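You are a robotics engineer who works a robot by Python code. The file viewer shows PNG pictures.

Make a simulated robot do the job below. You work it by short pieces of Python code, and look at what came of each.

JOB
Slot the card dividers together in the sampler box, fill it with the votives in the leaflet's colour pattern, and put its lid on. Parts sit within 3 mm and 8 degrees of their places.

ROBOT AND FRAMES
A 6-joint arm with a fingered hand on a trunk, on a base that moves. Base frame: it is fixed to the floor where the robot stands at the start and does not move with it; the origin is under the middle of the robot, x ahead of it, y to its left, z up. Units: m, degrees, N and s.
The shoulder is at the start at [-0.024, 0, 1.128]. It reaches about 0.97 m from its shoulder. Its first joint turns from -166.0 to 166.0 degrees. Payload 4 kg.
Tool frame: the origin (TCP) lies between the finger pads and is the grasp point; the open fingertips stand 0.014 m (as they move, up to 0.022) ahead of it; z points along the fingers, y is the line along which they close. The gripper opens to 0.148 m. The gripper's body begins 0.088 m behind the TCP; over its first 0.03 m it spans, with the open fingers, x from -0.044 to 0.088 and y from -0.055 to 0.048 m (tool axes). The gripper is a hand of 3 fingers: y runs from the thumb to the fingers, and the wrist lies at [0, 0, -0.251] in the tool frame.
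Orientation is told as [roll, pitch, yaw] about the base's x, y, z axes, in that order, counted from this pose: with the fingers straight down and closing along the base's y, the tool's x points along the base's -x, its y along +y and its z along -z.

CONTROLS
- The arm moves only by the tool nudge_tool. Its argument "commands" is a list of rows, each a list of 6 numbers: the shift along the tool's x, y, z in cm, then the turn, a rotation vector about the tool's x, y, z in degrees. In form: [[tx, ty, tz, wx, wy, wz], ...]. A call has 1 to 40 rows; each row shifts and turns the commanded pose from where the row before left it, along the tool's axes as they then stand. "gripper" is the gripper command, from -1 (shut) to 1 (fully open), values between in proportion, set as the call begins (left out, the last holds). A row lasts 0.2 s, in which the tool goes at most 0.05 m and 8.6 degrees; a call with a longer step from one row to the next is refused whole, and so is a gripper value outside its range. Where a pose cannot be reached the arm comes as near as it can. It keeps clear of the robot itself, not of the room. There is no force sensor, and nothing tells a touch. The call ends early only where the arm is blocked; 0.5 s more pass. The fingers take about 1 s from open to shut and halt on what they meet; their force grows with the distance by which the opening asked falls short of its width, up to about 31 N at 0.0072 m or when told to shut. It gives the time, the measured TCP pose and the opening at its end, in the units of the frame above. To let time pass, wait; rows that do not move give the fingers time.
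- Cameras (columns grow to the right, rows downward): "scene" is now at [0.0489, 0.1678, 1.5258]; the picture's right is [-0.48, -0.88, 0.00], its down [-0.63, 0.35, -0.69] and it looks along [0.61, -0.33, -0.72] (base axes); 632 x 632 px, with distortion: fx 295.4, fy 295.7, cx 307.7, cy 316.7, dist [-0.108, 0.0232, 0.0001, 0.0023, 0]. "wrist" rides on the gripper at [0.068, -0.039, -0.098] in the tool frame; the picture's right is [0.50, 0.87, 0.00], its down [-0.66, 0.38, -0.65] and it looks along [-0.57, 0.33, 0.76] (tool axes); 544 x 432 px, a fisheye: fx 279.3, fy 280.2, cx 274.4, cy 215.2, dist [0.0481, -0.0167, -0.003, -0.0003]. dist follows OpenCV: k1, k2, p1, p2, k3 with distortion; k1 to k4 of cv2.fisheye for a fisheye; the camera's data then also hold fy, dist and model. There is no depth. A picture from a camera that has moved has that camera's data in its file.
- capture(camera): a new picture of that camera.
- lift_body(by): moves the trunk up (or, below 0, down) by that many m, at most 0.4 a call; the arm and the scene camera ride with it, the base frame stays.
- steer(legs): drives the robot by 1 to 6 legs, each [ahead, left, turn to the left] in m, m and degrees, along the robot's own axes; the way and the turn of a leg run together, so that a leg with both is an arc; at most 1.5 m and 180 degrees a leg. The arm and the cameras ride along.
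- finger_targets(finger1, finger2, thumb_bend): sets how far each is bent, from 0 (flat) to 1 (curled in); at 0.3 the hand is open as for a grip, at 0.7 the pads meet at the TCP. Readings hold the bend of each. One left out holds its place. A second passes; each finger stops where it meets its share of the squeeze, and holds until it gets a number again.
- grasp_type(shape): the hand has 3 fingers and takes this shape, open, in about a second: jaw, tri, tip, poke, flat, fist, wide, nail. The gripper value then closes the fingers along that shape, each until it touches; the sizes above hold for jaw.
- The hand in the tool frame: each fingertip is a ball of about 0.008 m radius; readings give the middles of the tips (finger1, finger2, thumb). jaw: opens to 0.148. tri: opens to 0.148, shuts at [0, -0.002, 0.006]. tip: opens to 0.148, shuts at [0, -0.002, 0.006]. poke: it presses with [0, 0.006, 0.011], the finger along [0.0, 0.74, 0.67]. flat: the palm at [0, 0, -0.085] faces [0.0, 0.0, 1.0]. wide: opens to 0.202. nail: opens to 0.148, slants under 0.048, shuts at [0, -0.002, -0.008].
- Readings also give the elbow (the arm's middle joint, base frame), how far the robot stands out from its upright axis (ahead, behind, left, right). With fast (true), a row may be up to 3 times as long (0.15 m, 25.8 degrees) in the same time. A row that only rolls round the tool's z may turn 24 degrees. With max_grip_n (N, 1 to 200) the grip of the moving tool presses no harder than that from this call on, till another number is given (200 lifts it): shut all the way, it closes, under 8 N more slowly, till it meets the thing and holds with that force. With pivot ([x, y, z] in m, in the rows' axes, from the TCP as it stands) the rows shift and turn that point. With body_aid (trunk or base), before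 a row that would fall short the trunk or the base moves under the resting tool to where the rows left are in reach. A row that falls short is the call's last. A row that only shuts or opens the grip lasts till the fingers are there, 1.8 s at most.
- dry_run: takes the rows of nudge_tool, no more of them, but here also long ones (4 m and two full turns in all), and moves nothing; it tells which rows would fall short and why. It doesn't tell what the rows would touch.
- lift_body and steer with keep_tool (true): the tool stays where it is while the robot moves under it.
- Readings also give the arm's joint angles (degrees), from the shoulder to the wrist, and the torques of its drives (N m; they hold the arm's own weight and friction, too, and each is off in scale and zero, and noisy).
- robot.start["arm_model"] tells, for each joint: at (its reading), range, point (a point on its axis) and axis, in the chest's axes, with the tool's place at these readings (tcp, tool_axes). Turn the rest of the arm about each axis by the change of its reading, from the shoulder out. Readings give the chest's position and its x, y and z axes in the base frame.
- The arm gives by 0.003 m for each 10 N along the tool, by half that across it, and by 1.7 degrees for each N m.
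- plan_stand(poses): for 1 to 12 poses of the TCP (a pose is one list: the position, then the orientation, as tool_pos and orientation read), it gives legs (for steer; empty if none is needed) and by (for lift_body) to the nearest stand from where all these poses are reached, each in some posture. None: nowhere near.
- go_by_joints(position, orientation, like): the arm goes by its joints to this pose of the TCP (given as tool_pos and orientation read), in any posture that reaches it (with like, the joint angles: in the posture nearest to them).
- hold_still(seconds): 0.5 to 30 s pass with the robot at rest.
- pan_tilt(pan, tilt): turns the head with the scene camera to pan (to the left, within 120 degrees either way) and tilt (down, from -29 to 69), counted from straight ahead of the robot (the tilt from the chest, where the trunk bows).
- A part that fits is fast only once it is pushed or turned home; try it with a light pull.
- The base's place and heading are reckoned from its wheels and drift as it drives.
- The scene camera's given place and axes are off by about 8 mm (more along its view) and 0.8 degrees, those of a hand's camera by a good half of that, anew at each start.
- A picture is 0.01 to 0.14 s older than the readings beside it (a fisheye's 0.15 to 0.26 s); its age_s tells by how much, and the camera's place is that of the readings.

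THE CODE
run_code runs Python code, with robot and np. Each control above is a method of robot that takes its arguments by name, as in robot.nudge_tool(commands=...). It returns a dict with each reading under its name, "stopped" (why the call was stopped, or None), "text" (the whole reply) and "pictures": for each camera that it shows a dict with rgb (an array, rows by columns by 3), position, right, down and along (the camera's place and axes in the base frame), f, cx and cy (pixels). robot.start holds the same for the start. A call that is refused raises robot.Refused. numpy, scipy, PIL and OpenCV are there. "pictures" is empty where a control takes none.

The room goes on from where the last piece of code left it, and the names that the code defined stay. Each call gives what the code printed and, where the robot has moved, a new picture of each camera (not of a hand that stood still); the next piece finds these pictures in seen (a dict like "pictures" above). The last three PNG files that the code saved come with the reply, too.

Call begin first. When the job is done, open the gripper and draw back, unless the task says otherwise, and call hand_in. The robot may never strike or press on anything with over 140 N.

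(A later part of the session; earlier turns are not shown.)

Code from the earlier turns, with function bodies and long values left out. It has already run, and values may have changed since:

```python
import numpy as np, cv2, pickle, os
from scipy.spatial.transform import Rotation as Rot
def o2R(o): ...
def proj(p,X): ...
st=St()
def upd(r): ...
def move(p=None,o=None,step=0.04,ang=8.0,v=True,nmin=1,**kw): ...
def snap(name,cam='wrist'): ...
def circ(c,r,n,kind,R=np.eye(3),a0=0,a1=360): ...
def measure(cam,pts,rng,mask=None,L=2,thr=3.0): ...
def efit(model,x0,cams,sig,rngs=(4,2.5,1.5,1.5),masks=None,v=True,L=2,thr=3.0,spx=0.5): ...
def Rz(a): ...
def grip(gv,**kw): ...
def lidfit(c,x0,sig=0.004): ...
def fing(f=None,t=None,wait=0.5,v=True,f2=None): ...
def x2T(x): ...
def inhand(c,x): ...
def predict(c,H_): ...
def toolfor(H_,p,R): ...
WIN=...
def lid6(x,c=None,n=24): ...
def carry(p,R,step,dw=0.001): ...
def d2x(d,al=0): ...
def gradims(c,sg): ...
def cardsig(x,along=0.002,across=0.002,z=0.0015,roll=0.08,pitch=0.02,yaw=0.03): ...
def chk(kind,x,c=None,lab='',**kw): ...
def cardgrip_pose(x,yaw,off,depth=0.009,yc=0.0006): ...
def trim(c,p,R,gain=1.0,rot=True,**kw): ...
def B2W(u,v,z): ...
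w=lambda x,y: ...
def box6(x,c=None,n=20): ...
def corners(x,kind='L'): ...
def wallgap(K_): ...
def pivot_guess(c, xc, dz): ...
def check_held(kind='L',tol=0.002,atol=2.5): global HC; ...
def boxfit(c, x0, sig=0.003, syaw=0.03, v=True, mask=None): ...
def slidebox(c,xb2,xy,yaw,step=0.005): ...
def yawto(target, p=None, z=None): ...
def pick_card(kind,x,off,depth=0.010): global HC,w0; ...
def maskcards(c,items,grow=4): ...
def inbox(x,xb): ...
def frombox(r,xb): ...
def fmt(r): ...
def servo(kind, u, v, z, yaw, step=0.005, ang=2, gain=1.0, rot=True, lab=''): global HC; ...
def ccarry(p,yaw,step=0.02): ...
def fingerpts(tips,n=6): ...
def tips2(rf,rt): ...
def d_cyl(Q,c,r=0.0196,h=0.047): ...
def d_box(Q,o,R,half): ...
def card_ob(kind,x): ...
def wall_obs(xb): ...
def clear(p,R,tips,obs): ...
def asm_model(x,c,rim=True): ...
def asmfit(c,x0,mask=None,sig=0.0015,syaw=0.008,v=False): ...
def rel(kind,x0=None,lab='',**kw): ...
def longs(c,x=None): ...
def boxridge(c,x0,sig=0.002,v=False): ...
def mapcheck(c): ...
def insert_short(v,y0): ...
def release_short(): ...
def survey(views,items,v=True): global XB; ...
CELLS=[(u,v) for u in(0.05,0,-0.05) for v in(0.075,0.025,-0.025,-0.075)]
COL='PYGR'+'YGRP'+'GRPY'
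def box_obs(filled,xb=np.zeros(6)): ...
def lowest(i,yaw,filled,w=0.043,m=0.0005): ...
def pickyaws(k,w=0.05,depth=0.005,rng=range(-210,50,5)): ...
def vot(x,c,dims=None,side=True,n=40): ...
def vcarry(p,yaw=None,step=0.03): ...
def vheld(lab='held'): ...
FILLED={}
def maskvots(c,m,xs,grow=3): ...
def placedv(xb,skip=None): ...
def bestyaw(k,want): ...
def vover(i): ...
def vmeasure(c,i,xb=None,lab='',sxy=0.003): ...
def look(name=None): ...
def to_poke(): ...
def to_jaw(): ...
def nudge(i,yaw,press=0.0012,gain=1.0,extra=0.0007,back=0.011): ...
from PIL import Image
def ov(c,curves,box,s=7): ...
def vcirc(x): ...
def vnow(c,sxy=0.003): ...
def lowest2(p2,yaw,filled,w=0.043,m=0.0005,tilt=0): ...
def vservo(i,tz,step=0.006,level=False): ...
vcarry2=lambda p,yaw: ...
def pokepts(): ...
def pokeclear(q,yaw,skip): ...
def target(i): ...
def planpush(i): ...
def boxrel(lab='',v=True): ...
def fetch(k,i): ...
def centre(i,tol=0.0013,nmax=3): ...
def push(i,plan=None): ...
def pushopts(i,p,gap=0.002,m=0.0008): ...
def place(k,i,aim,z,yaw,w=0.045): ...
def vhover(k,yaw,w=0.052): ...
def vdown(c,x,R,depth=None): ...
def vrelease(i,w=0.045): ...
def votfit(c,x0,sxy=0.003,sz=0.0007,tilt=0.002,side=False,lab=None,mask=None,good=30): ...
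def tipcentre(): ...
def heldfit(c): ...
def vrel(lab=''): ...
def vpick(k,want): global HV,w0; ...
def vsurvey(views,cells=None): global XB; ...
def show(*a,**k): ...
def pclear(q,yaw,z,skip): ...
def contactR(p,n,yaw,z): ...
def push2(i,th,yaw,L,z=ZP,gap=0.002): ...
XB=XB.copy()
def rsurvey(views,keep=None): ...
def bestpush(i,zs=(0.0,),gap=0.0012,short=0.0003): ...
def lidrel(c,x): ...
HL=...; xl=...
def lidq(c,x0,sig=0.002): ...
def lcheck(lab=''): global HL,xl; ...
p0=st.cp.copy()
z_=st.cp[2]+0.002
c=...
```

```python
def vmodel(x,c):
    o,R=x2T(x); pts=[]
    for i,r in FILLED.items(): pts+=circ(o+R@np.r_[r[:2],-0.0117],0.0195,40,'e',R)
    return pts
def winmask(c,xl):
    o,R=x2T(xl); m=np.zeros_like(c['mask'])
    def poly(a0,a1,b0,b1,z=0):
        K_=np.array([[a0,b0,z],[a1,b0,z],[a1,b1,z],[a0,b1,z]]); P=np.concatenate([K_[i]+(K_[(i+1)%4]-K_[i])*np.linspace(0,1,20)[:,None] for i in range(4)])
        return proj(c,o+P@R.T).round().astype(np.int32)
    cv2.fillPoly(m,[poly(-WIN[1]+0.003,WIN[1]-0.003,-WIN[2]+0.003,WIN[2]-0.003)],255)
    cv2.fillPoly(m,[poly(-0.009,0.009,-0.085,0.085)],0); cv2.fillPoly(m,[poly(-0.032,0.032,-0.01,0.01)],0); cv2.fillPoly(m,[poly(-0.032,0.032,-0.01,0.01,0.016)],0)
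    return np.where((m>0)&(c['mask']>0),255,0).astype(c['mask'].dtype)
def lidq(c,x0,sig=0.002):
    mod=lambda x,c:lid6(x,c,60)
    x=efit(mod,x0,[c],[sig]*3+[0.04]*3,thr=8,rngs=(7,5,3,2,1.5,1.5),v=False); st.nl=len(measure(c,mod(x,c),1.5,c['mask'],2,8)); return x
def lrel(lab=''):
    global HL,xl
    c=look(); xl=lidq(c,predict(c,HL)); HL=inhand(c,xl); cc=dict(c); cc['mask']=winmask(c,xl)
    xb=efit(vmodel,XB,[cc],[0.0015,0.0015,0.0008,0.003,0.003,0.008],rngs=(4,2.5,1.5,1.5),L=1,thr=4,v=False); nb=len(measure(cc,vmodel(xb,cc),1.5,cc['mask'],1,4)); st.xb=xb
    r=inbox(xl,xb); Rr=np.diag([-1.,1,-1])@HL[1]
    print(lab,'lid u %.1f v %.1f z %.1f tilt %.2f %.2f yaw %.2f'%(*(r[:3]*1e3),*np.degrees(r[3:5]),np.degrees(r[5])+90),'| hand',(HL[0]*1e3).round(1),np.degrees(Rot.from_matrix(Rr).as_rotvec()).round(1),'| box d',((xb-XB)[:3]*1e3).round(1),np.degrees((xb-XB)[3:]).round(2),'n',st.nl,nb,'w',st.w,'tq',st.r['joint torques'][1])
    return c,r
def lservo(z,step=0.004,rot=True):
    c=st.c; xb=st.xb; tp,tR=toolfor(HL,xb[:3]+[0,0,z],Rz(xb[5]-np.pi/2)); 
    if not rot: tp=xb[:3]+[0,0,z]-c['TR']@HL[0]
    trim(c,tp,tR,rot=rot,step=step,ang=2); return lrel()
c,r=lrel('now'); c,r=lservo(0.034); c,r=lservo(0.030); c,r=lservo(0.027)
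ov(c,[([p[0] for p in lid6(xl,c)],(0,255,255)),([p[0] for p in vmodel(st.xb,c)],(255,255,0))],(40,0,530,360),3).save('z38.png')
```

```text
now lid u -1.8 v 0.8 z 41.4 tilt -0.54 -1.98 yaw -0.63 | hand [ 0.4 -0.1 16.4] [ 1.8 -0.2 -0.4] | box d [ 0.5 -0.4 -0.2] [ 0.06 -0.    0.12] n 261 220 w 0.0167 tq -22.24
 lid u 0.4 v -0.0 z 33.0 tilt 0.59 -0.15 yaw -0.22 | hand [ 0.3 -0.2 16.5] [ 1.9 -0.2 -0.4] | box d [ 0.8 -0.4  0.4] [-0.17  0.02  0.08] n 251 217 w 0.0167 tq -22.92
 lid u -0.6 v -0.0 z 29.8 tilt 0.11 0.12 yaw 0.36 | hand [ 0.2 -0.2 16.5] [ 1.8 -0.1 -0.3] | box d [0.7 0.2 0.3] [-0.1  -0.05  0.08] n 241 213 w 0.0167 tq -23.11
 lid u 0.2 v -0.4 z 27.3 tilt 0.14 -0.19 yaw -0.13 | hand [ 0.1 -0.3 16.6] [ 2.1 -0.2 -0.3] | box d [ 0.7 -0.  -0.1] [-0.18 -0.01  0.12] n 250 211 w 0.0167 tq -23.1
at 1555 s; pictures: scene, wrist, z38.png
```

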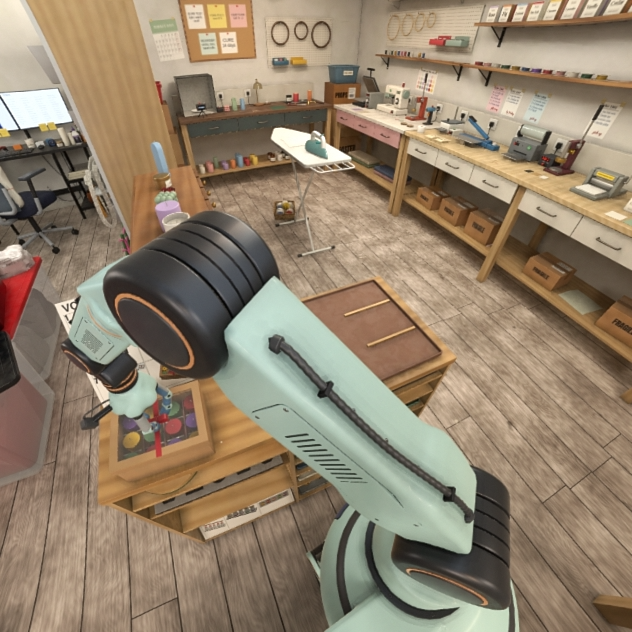

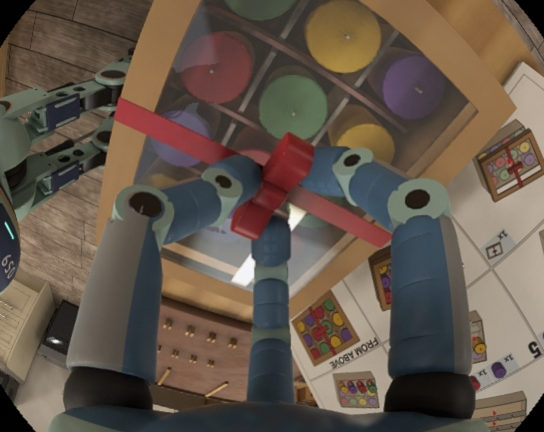

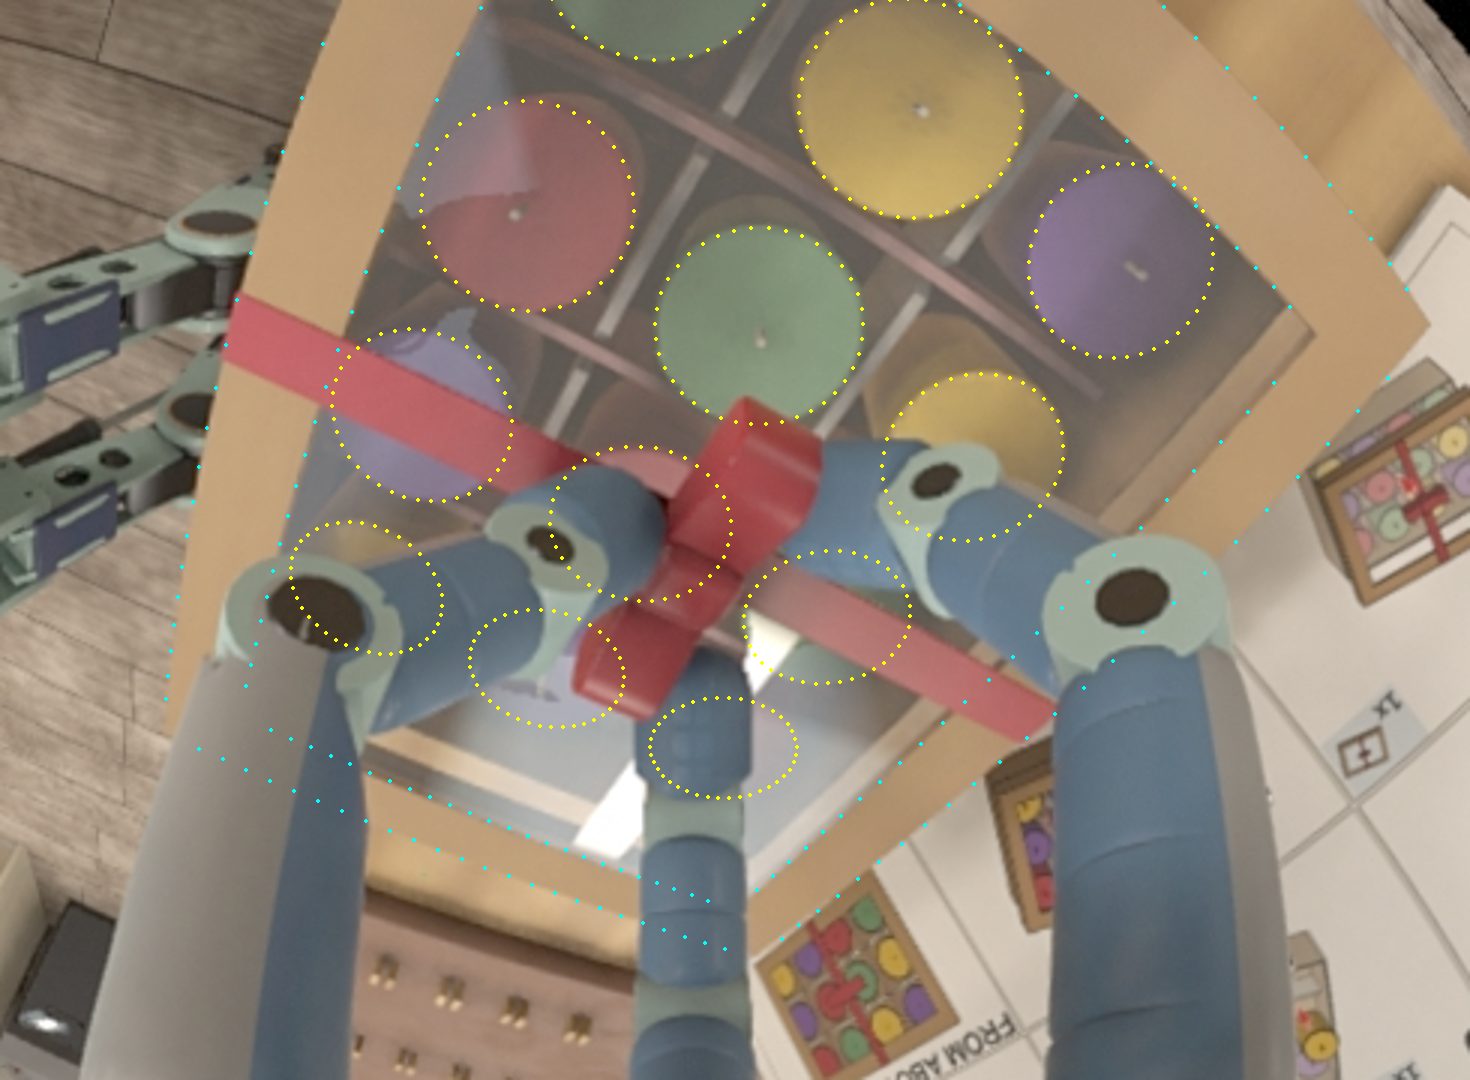

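```python
def hrot(): return np.degrees(Rot.from_matrix(np.diag([-1.,1,-1])@HL[1]).as_rotvec())
t0=st.r['joint torques'][1]
for z in (0.0245,0.022,0.0195,0.017,0.014):
    h0=hrot(); hz0=HL[0][2]
    c,r=lservo(z,step=0.0015,rot=(abs(np.degrees(r[5])+90)>0.25 or np.degrees(np.abs(r[3:5]).max())>0.4))
    if np.abs(hrot()-h0).max()>0.7 or st.r['joint torques'][1]-t0>1.5 or hz0-HL[0][2]>0.0008: print('contact'); break
```

```text
lid u 0.2 v 0.7 z 23.9 tilt -0.01 -0.30 yaw -0.18 | hand [ 0.2 -0.3 16.7] [ 2.2 -0.2 -0.3] | box d [ 0.6 -0.1  0.1] [-0.05  0.01  0.16] n 242 190 w 0.0167 tq -22.98
 lid u -0.2 v -0.2 z 22.9 tilt -0.04 -0.27 yaw -0.18 | hand [ 0.2 -0.3 16.6] [ 2.1 -0.2 -0.3] | box d [0.4 0.3 0.4] [-0.02  0.04  0.12] n 249 192 w 0.0167 tq -22.86
 lid u 0.0 v -0.0 z 19.0 tilt 0.02 -0.16 yaw -0.23 | hand [ 0.2 -0.2 16.6] [ 2.  -0.2 -0.4] | box d [ 0.4 -0.1  0.4] [-0.09  0.08  0.12] n 257 181 w 0.0167 tq -22.68
 lid u 0.1 v 0.1 z 17.1 tilt 0.02 -0.05 yaw -0.26 | hand [ 0.2 -0.2 16.6] [ 2.  -0.2 -0.4] | box d [0.3 0.2 0.1] [-0.09 -0.03  0.13] n 260 173 w 0.0167 tq -23.19
 lid u 0.0 v 0.2 z 13.7 tilt -0.07 -0.08 yaw -0.23 | hand [ 0.3 -0.3 16.6] [ 2.  -0.2 -0.4] | box d [ 0.7 -0.3 -0.6] [-0.01 -0.05  0.12] n 259 171 w 0.0167 tq -23.25
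at 1561 s; pictures: scene, wrist
```

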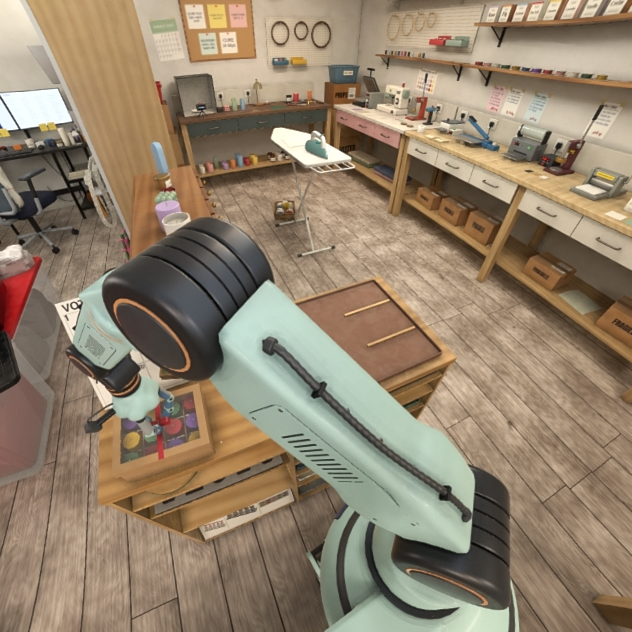

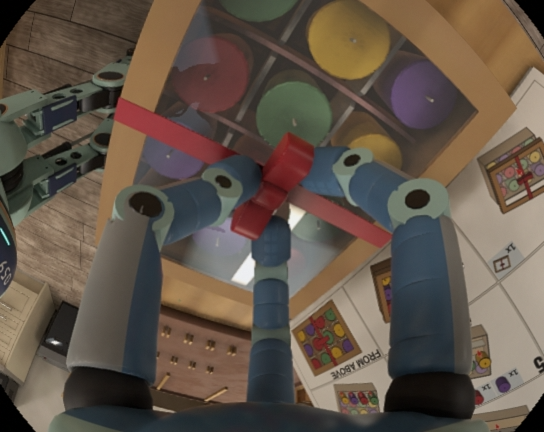

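```python
t0=-23.1
for z in (0.011,0.008,0.006,0.0045,0.003,0.002,0.001):
    h0=hrot(); hz0=HL[0][2]
    c,r=lservo(z,step=0.0015,rot=False)
    if np.abs(hrot()-h0).max()>0.7 or st.r['joint torques'][1]-t0>1.5 or hz0-HL[0][2]>0.0008: print('contact'); break
```

```text
lid u -0.1 v 0.0 z 10.6 tilt 0.08 -0.81 yaw -0.13 | hand [ 0.1 -0.6 16.7] [ 2.8 -0.1 -0.3] | box d [ 0.6 -0.4  0.6] [-0.07 -0.05  0.08] n 255 166 w 0.0167 tq -23.39
contact
at 1562 s; pictures: scene, wrist
```

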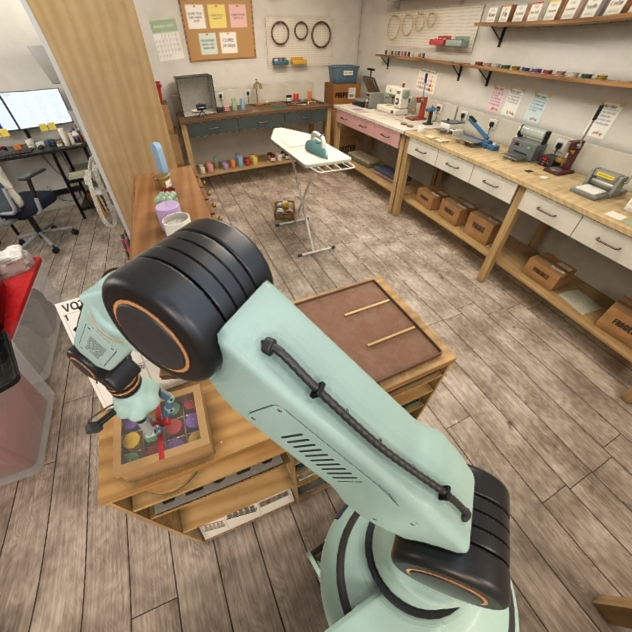

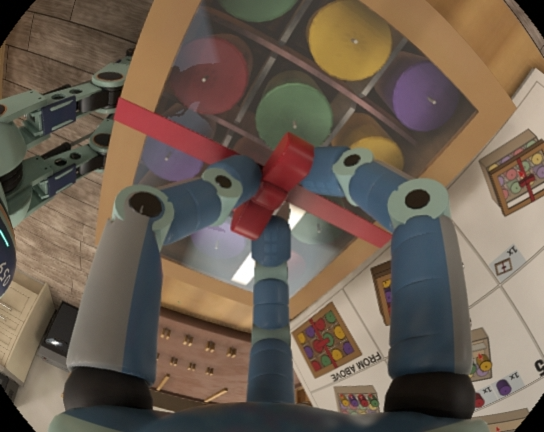

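```python
c,r=lservo(0.0088,step=0.001,rot=False)
cs=snap('s','scene'); Image.fromarray(cs['rgb']).crop((90,370,230,510)).resize((980,980),Image.BICUBIC).save('z39.png')
```

```text
lid u 0.7 v -0.3 z 9.4 tilt 0.10 -0.97 yaw -0.12 | hand [ 0.1 -0.6 16.7] [ 2.9 -0.1 -0.3] | box d [1.  0.2 0.2] [-0.09  0.01  0.09] n 249 170 w 0.0167 tq -23.37
at 1563 s; pictures: scene, wrist, z39.png
```

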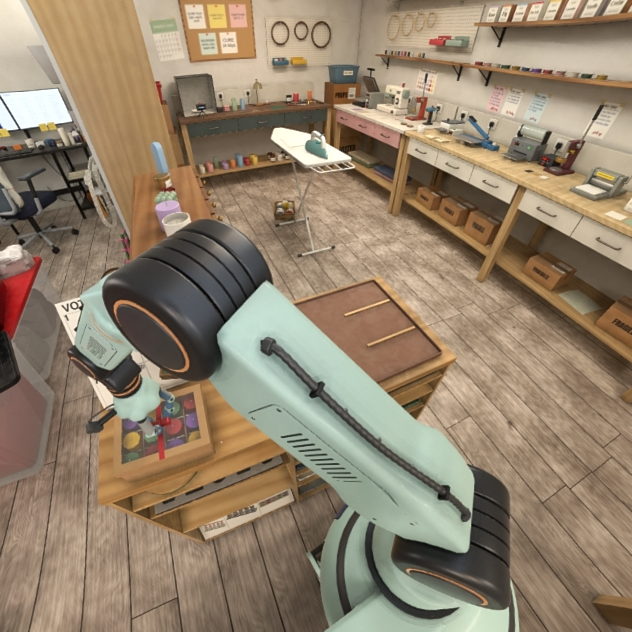

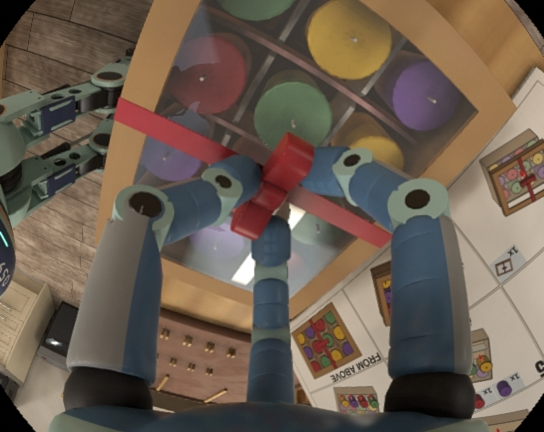

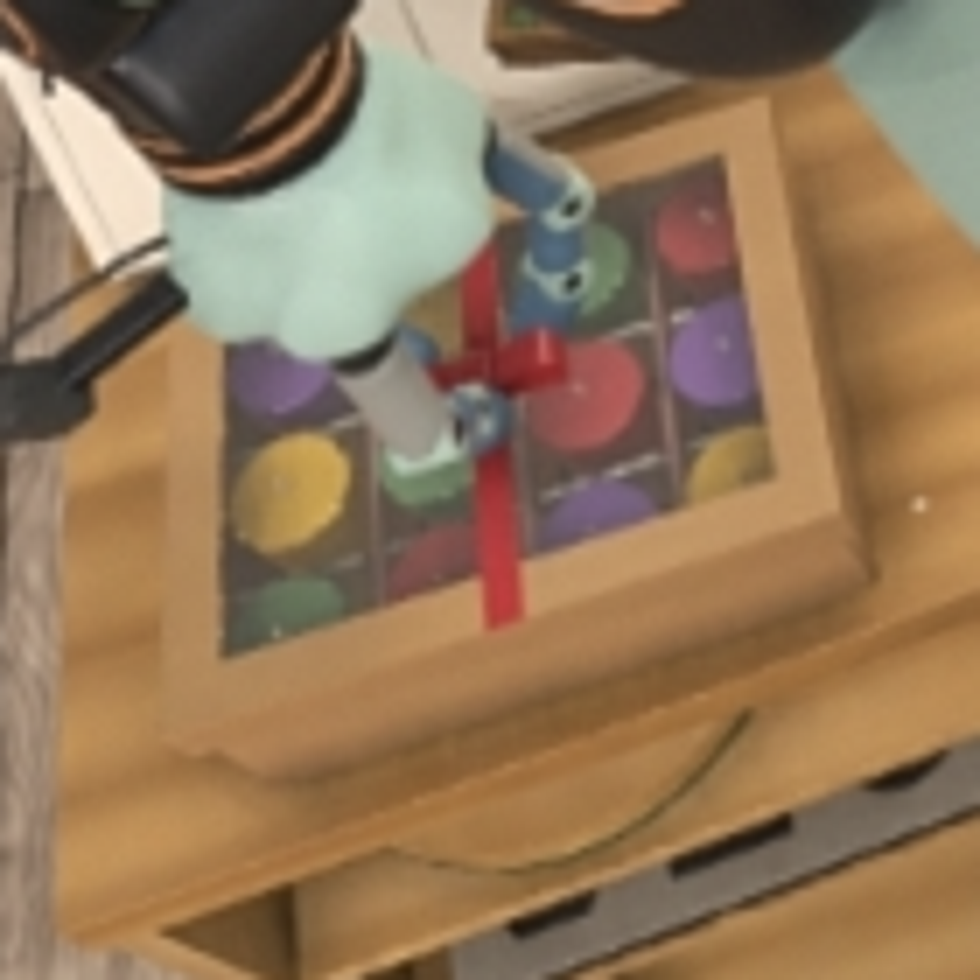

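```python
def lservo(z,step=0.004,rot=True,du=0.0004):
    c=st.c; xb=st.xb; P=xb[:3]+Rz(xb[5])@np.array([du,0,z]); tp,tR=toolfor(HL,P,Rz(xb[5]-np.pi/2))
    if not rot: tp=P-c['TR']@HL[0]
    trim(c,tp,tR,rot=rot,step=step,ang=1); return lrel()
for k,z in enumerate((0.0075,0.0055,0.004,0.0028,0.0018,0.0008)):
    h0=hrot(); hz0=HL[0][2]
    c,r=lservo(z,step=0.001,rot=(k==0))
    if np.abs(hrot()-h0).max()>1.2 or st.r['joint torques'][1]-t0>1.5 or hz0-HL[0][2]>0.0008: print('contact'); break
```

```text
lid u -0.1 v 0.2 z 7.4 tilt -0.19 0.98 yaw -0.04 | hand [ 0.3 -0.2 16.6] [ 2.1 -0.2 -0.6] | box d [-0.2 -0.1  0.3] [0.   0.02 0.2 ] n 253 165 w 0.0167 tq -23.07
 lid u -0.1 v -0.0 z 5.4 tilt -0.10 0.87 yaw -0.03 | hand [ 0.2 -0.4 16.6] [ 2.3 -0.1 -0.6] | box d [ 0.1 -0.4  0.4] [ 0.03 -0.03  0.3 ] n 257 174 w 0.0167 tq -23.32
 lid u 1.2 v 0.5 z 4.2 tilt -0.11 0.91 yaw -0.20 | hand [ 0.2 -0.4 16.5] [ 2.2 -0.1 -0.8] | box d [0.7 0.4 0.2] [ 0.01 -0.02  0.24] n 259 169 w 0.0167 tq -23.59
 lid u -0.0 v -0.3 z 3.0 tilt -0.23 0.35 yaw 0.08 | hand [ 0.4 -0.4 16.5] [ 2.7 -0.2 -0.6] | box d [-0.2  0.1  0.1] [ 0.02 -0.08  0.15] n 247 169 w 0.0168 tq -22.9
 lid u -0.1 v -0.4 z 2.7 tilt -0.12 -0.01 yaw 0.02 | hand [ 0.3 -0.4 16.4] [ 3.  -0.1 -0.6] | box d [0.3 0.6 0.6] [ 0.   -0.05  0.15] n 252 171 w 0.0167 tq -21.43
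contact
at 1569 s; pictures: scene, wrist
```

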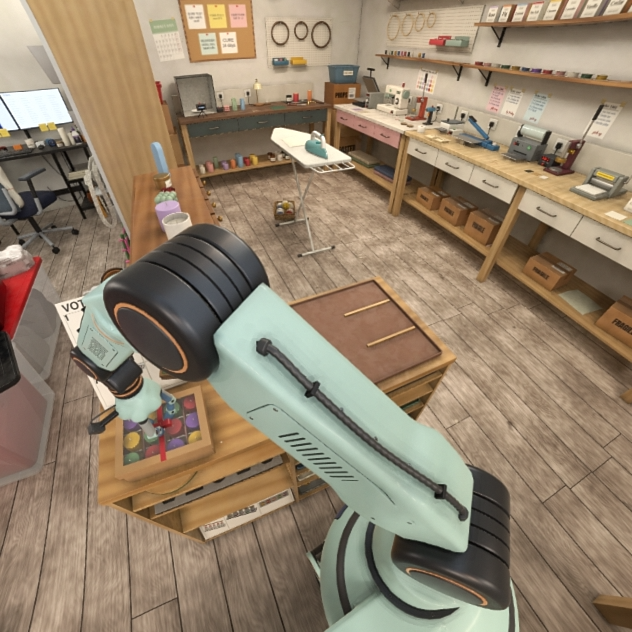

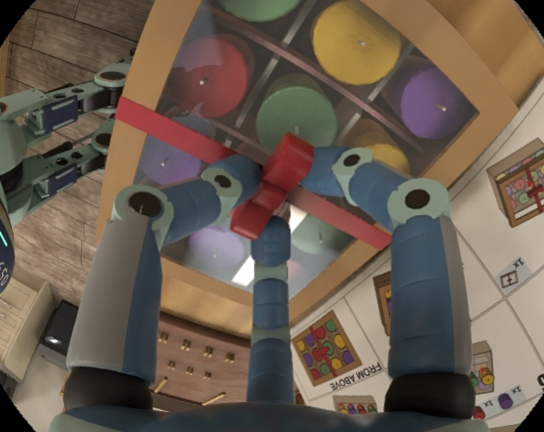

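```python
for k in range(5):
    move(st.cp+[0,0,-0.001],None,step=0.001,v=False); upd(robot.hold_still(seconds=0.5)); c,r=lrel()
    if st.r['joint torques'][1]-t0>6.0: break
upd(robot.hold_still(seconds=0.7)); print('force about %.0f N'%((st.r['joint torques'][1]-t0)/0.55),'steps',k+1)
move(st.cp+[0,0,0.001*(k+1)+0.0003],None,step=0.0015,v=False); upd(robot.hold_still(seconds=0.5)); c,r=lrel('eased')
```

```text
lid u -0.0 v -0.4 z 2.7 tilt -0.15 0.08 yaw 0.04 | hand [ 0.2 -0.4 16.1] [ 3.  -0.1 -0.5] | box d [ 0.  -0.3  0.2] [ 0.01 -0.05  0.16] n 252 167 w 0.0167 tq -20.21
 lid u 0.1 v -0.5 z 2.3 tilt -0.13 0.16 yaw 0.07 | hand [ 0.2 -0.4 16.1] [ 2.9 -0.2 -0.6] | box d [-0.1 -0.2  0.4] [-0.02 -0.13  0.15] n 252 169 w 0.0167 tq -19.25
 lid u 0.2 v -0.4 z 2.2 tilt -0.15 0.18 yaw 0.04 | hand [ 0.2 -0.6 16. ] [ 3.  -0.2 -0.6] | box d [-0.3 -0.7  0.4] [-0.01 -0.2   0.13] n 249 165 w 0.0167 tq -17.71
 lid u 0.2 v -0.4 z 2.2 tilt -0.19 0.08 yaw 0.02 | hand [ 0.2 -0.6 16. ] [ 3.  -0.2 -0.6] | box d [-0.2 -0.7  0.5] [ 0.05 -0.07  0.16] n 251 169 w 0.0167 tq -17.75
 lid u 0.3 v -0.5 z 2.0 tilt -0.12 0.03 yaw 0.08 | hand [ 0.1 -0.6 16. ] [ 3.  -0.2 -0.5] | box d [-0.1 -0.9  0.3] [ 0.02 -0.04  0.14] n 255 165 w 0.0167 tq -16.12
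force about 12 N steps 5
eased lid u 0.3 v -0.4 z 2.6 tilt -0.20 0.05 yaw -0.04 | hand [ 0.3 -0.6 16.2] [ 3.  -0.1 -0.6] | box d [-0.3 -0.1  0.4] [-0.   -0.08  0.21] n 253 168 w 0.0167 tq -22.51
at 1575 s; pictures: scene, wrist
```

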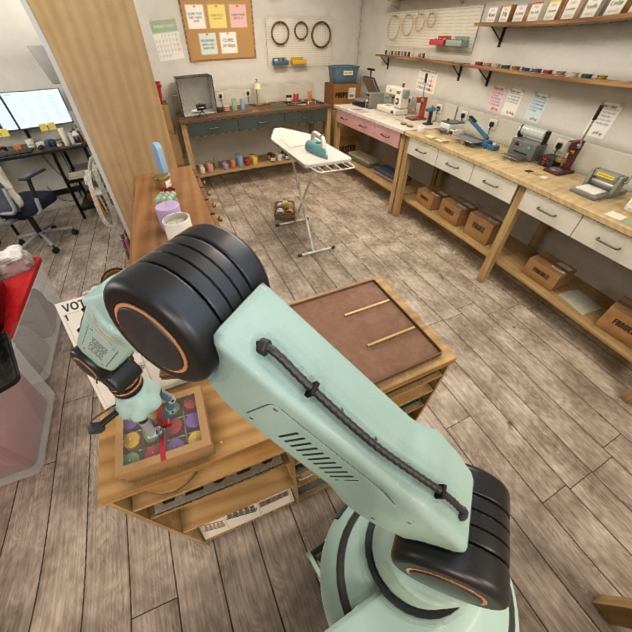

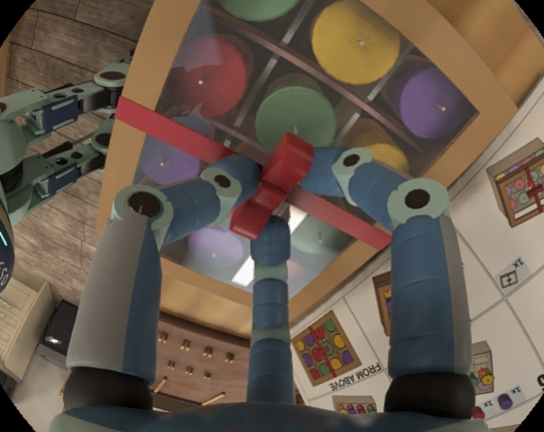

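```python
fing(None,0.018); move(st.cp+[0,0,0.0015],None,v=False); fing(0.030,0.024)
move(st.cp+[0,0,0.025],None,step=0.006,v=False); move(st.cp+[0,0,0.03],None,step=0.015,v=False); grip(1.0)
ims=[]; acc={i:[] for i in FILLED}
for (u,v,z),yaw in [((0.015,0.0,0.08),-210),((0.0,-0.02,0.08),-120),((0.0,0.0,0.08),-30),((0.0,0.02,0.08),60)]:
    yawto(np.degrees(XB[5])+yaw,B2W(u,v,0.9199+z)); upd(robot.hold_still(seconds=0.5)); c=look()
    x=lidq(c,np.r_[xl[:3],0,0,xl[5]]); cc=dict(c); cc['mask']=winmask(c,x)
    xb=efit(vmodel,XB,[cc],[0.0015,0.0015,0.0008,0.003,0.003,0.008],rngs=(4,2.5,1.5,1.5),L=1,thr=4,v=False); r=inbox(x,xb)
    print('view',yaw,'lid u %.1f v %.1f z %.1f tilt %.2f %.2f yaw %.2f'%(*(r[:3]*1e3),*np.degrees(r[3:5]),np.degrees(r[5])+90),'| box d',((xb-XB)[:3]*1e3).round(1),np.degrees(xb[5]-XB[5]).round(2),'n',st.nl)
    for i in FILLED:
        y=votfit(c,frombox(np.r_[FILLED[i][:2],-0.0117,0,0,0],xb),sxy=0.0015,sz=0.0003,mask=cc['mask'],good=0)
        if st.nv>=20: acc[i].append(inbox(y,xb)[:2])
    ims.append(np.array(ov(c,[([p[0] for p in lid6(x,c)],(0,255,255)),([p[0] for p in vmodel(xb,c)],(255,255,0))],(110,0,430,280),3)))
for i in sorted(acc): print(i,COL[i],((np.mean(acc[i],0)-CELLS[i])*1e3).round(1) if acc[i] else None,len(acc[i]))
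Image.fromarray(np.vstack([np.hstack(ims[:2]),np.hstack(ims[2:])])).save('z40.png')
```

```text
tips [[0.0201, 0.0106, 0.0049], [-0.0193, 0.0094, 0.0053], [0.0003, -0.0203, 0.0064]] w 0.0227
tips [[0.0229, 0.0154, 0.0063], [-0.0265, 0.0147, 0.0056], [-0.0001, -0.025, 0.0061]] w 0.0305
view -210 lid u -1.2 v -0.3 z 3.1 tilt -0.14 -0.44 yaw 0.02 | box d [-0.8 -0.4  0.4] 0.19 n 406
view -120 lid u -0.8 v -1.0 z 2.7 tilt 0.14 0.23 yaw -0.05 | box d [-0.1 -0.3  0.2] 0.15 n 292
view -30 lid u -0.7 v -0.4 z 3.0 tilt -0.01 0.35 yaw 0.03 | box d [-0.3  0.   0.4] 0.13 n 375
view 60 lid u -0.7 v 0.4 z 2.4 tilt -0.35 0.51 yaw -0.08 | box d [-0.1  0.2  0.5] 0.09 n 287
0 P [-0.6  0.8] 2
1 Y [1.8 0.3] 2
2 G [-0.2 -0.3] 2
3 R [ 1.6 -0.7] 2
4 Y [-0.4 -0.9] 3
5 G [-1.1  0. ] 3
6 R [ 0.6 -0.2] 3
7 P [-0.5  0.7] 3
8 G [-0.7  0.4] 2
9 R [ 0.  -0.5] 1
10 P [-1.8  0.4] 2
11 Y [0.8 0.9] 3
at 1599 s; pictures: scene, wrist, z40.png
```

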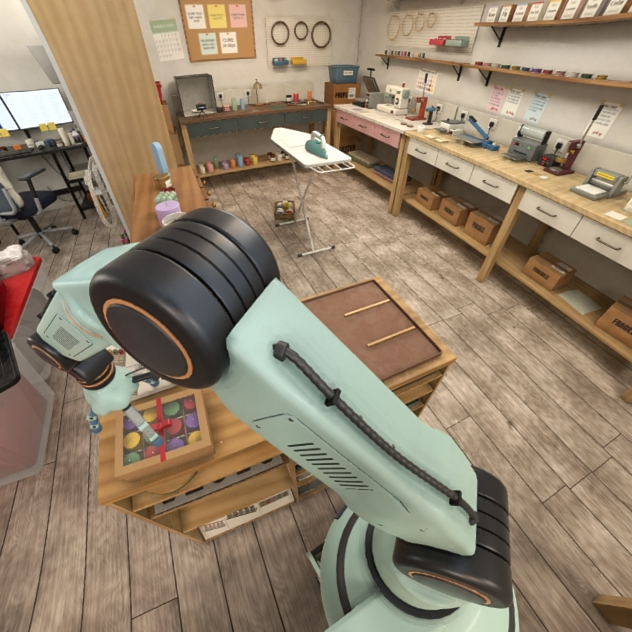

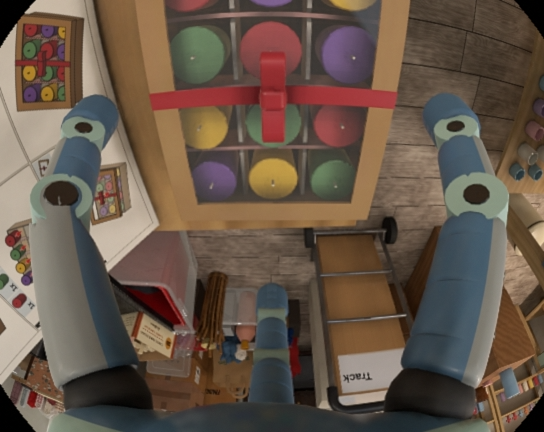

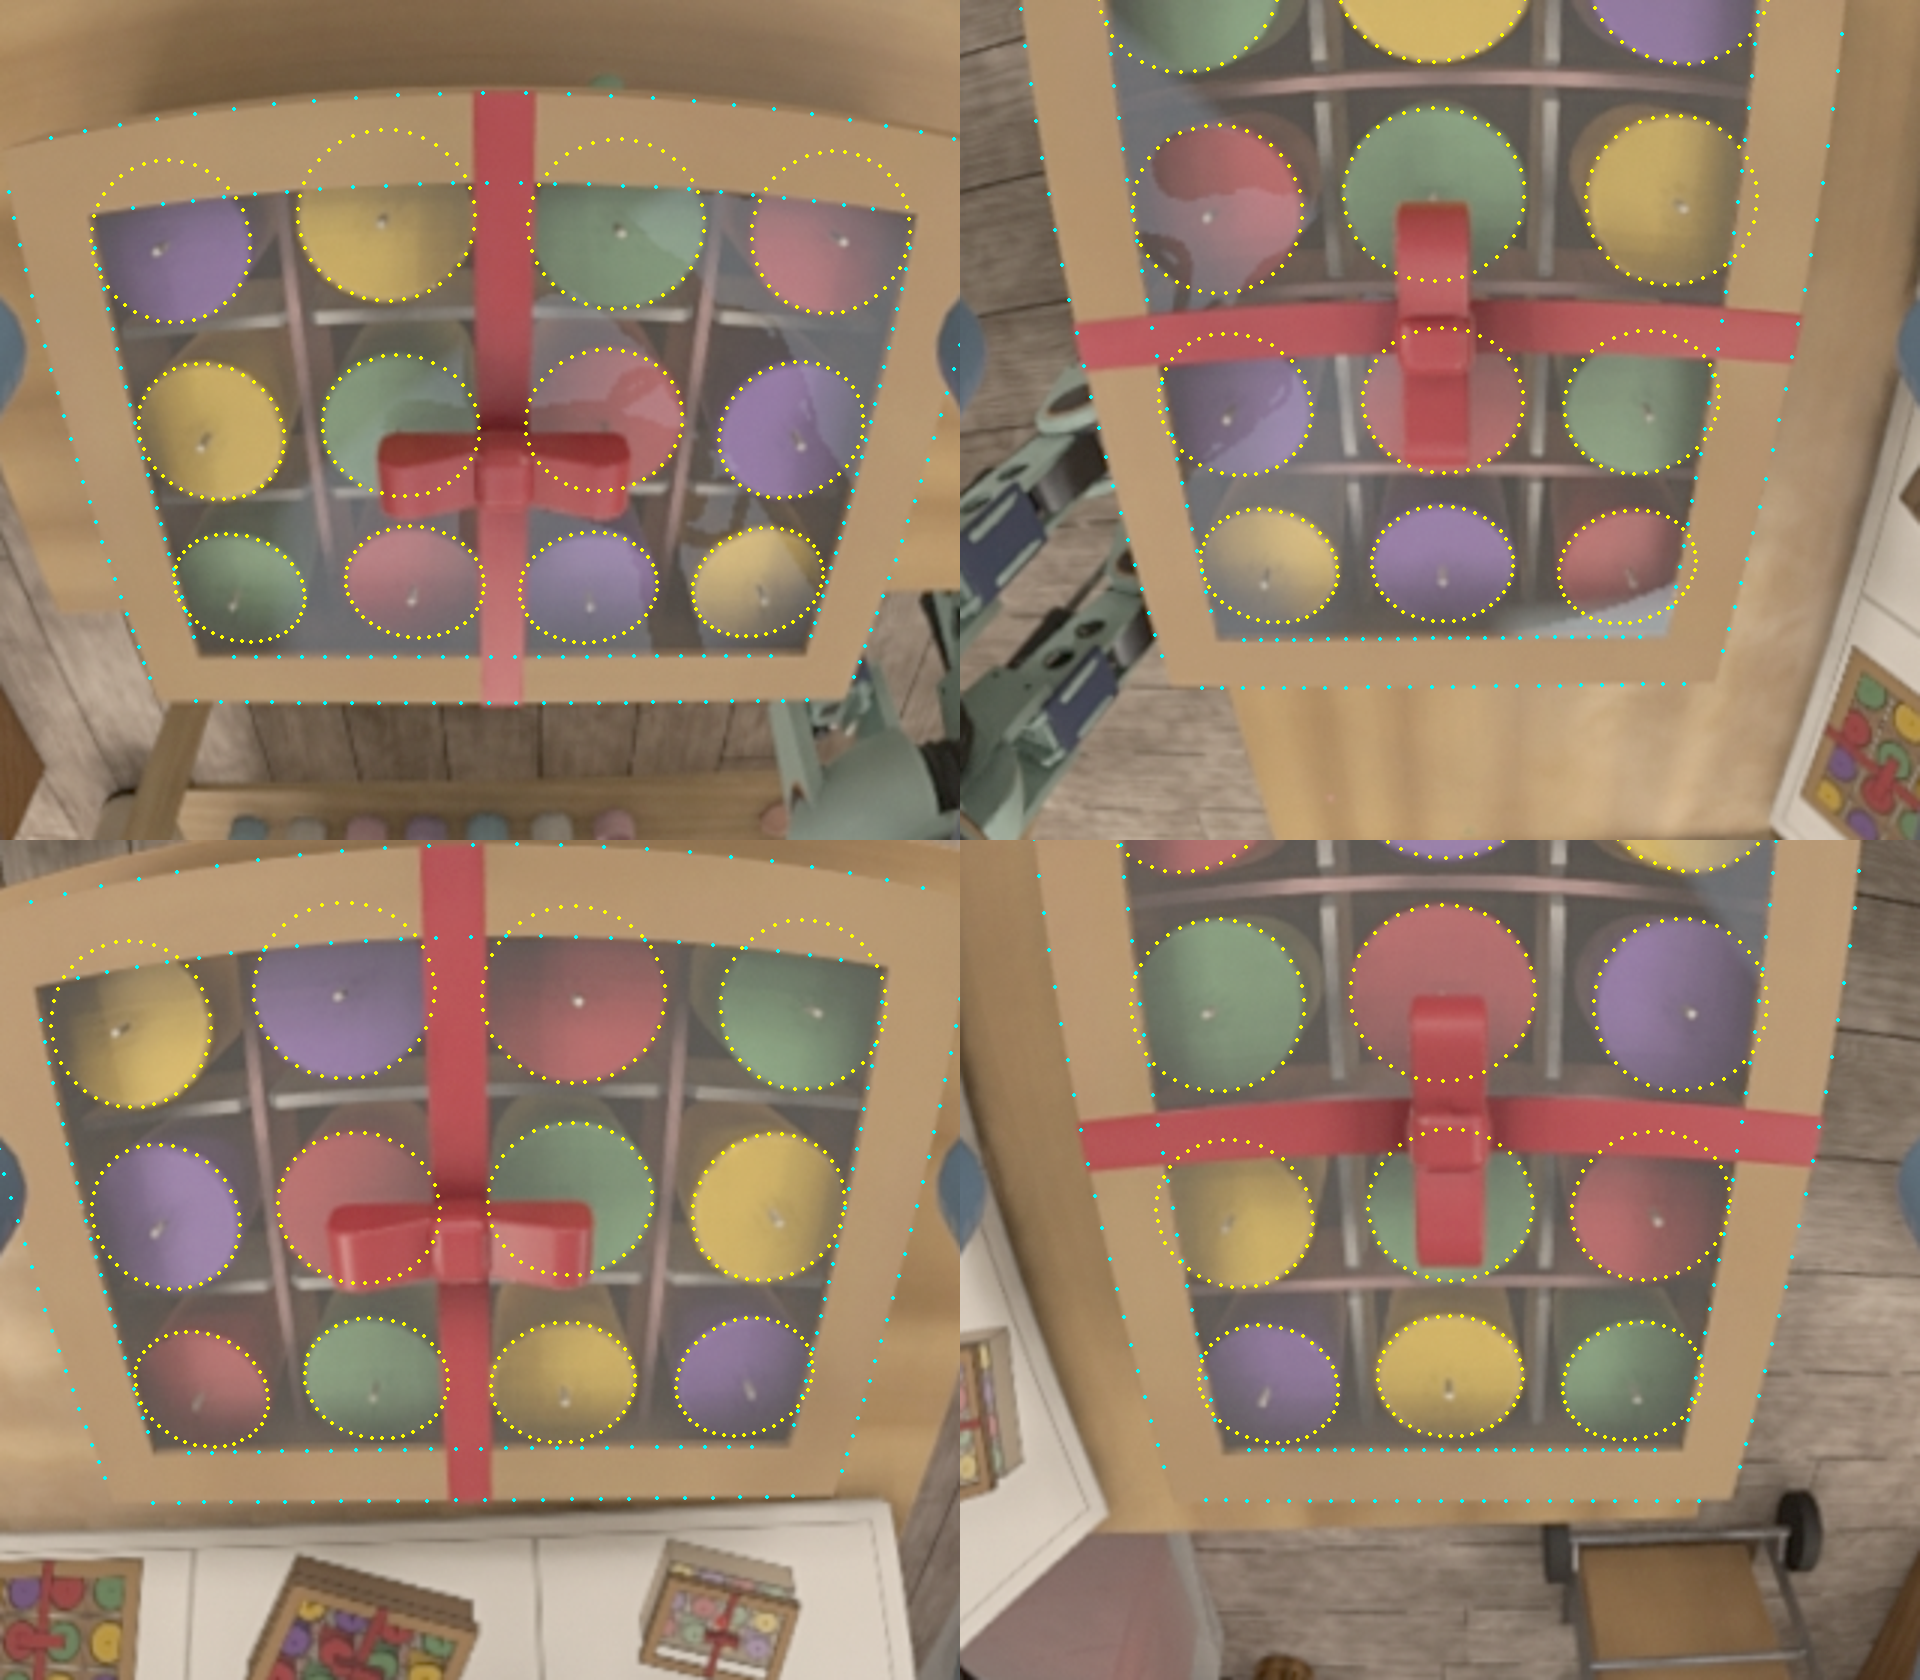

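```python
yawto(-20,[0.44,0.12,1.08]); move([0.40,-0.28,1.14],None,v=False); upd(robot.hold_still(seconds=2.0))
cs=snap('s','scene'); Image.fromarray(cs['rgb']).crop((40,250,300,510)).resize((1040,1040),Image.BICUBIC).save('final.png'); print(st.p,st.w,st.r['shape'])
```

```text
[ 0.3975 -0.2793  1.1414] 0.1469 jaw
at 1606 s; pictures: scene, wrist, final.png
```

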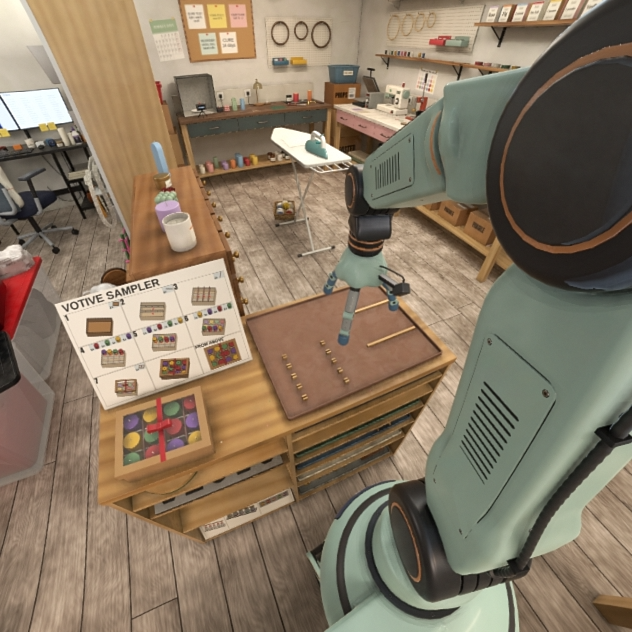

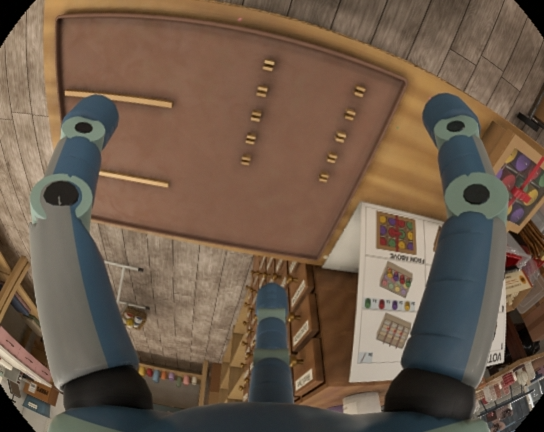

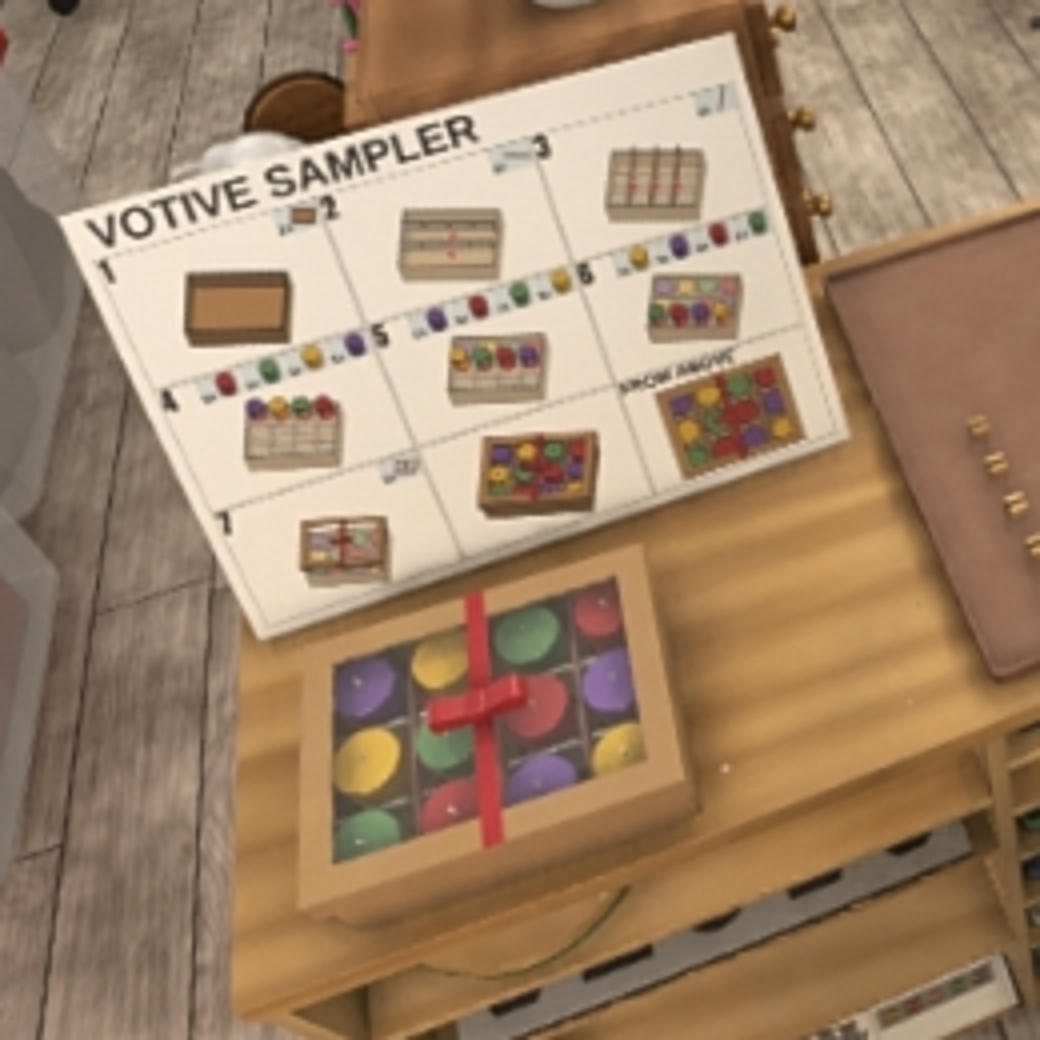

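Request:
hand_in()

```text
Handed in.
```

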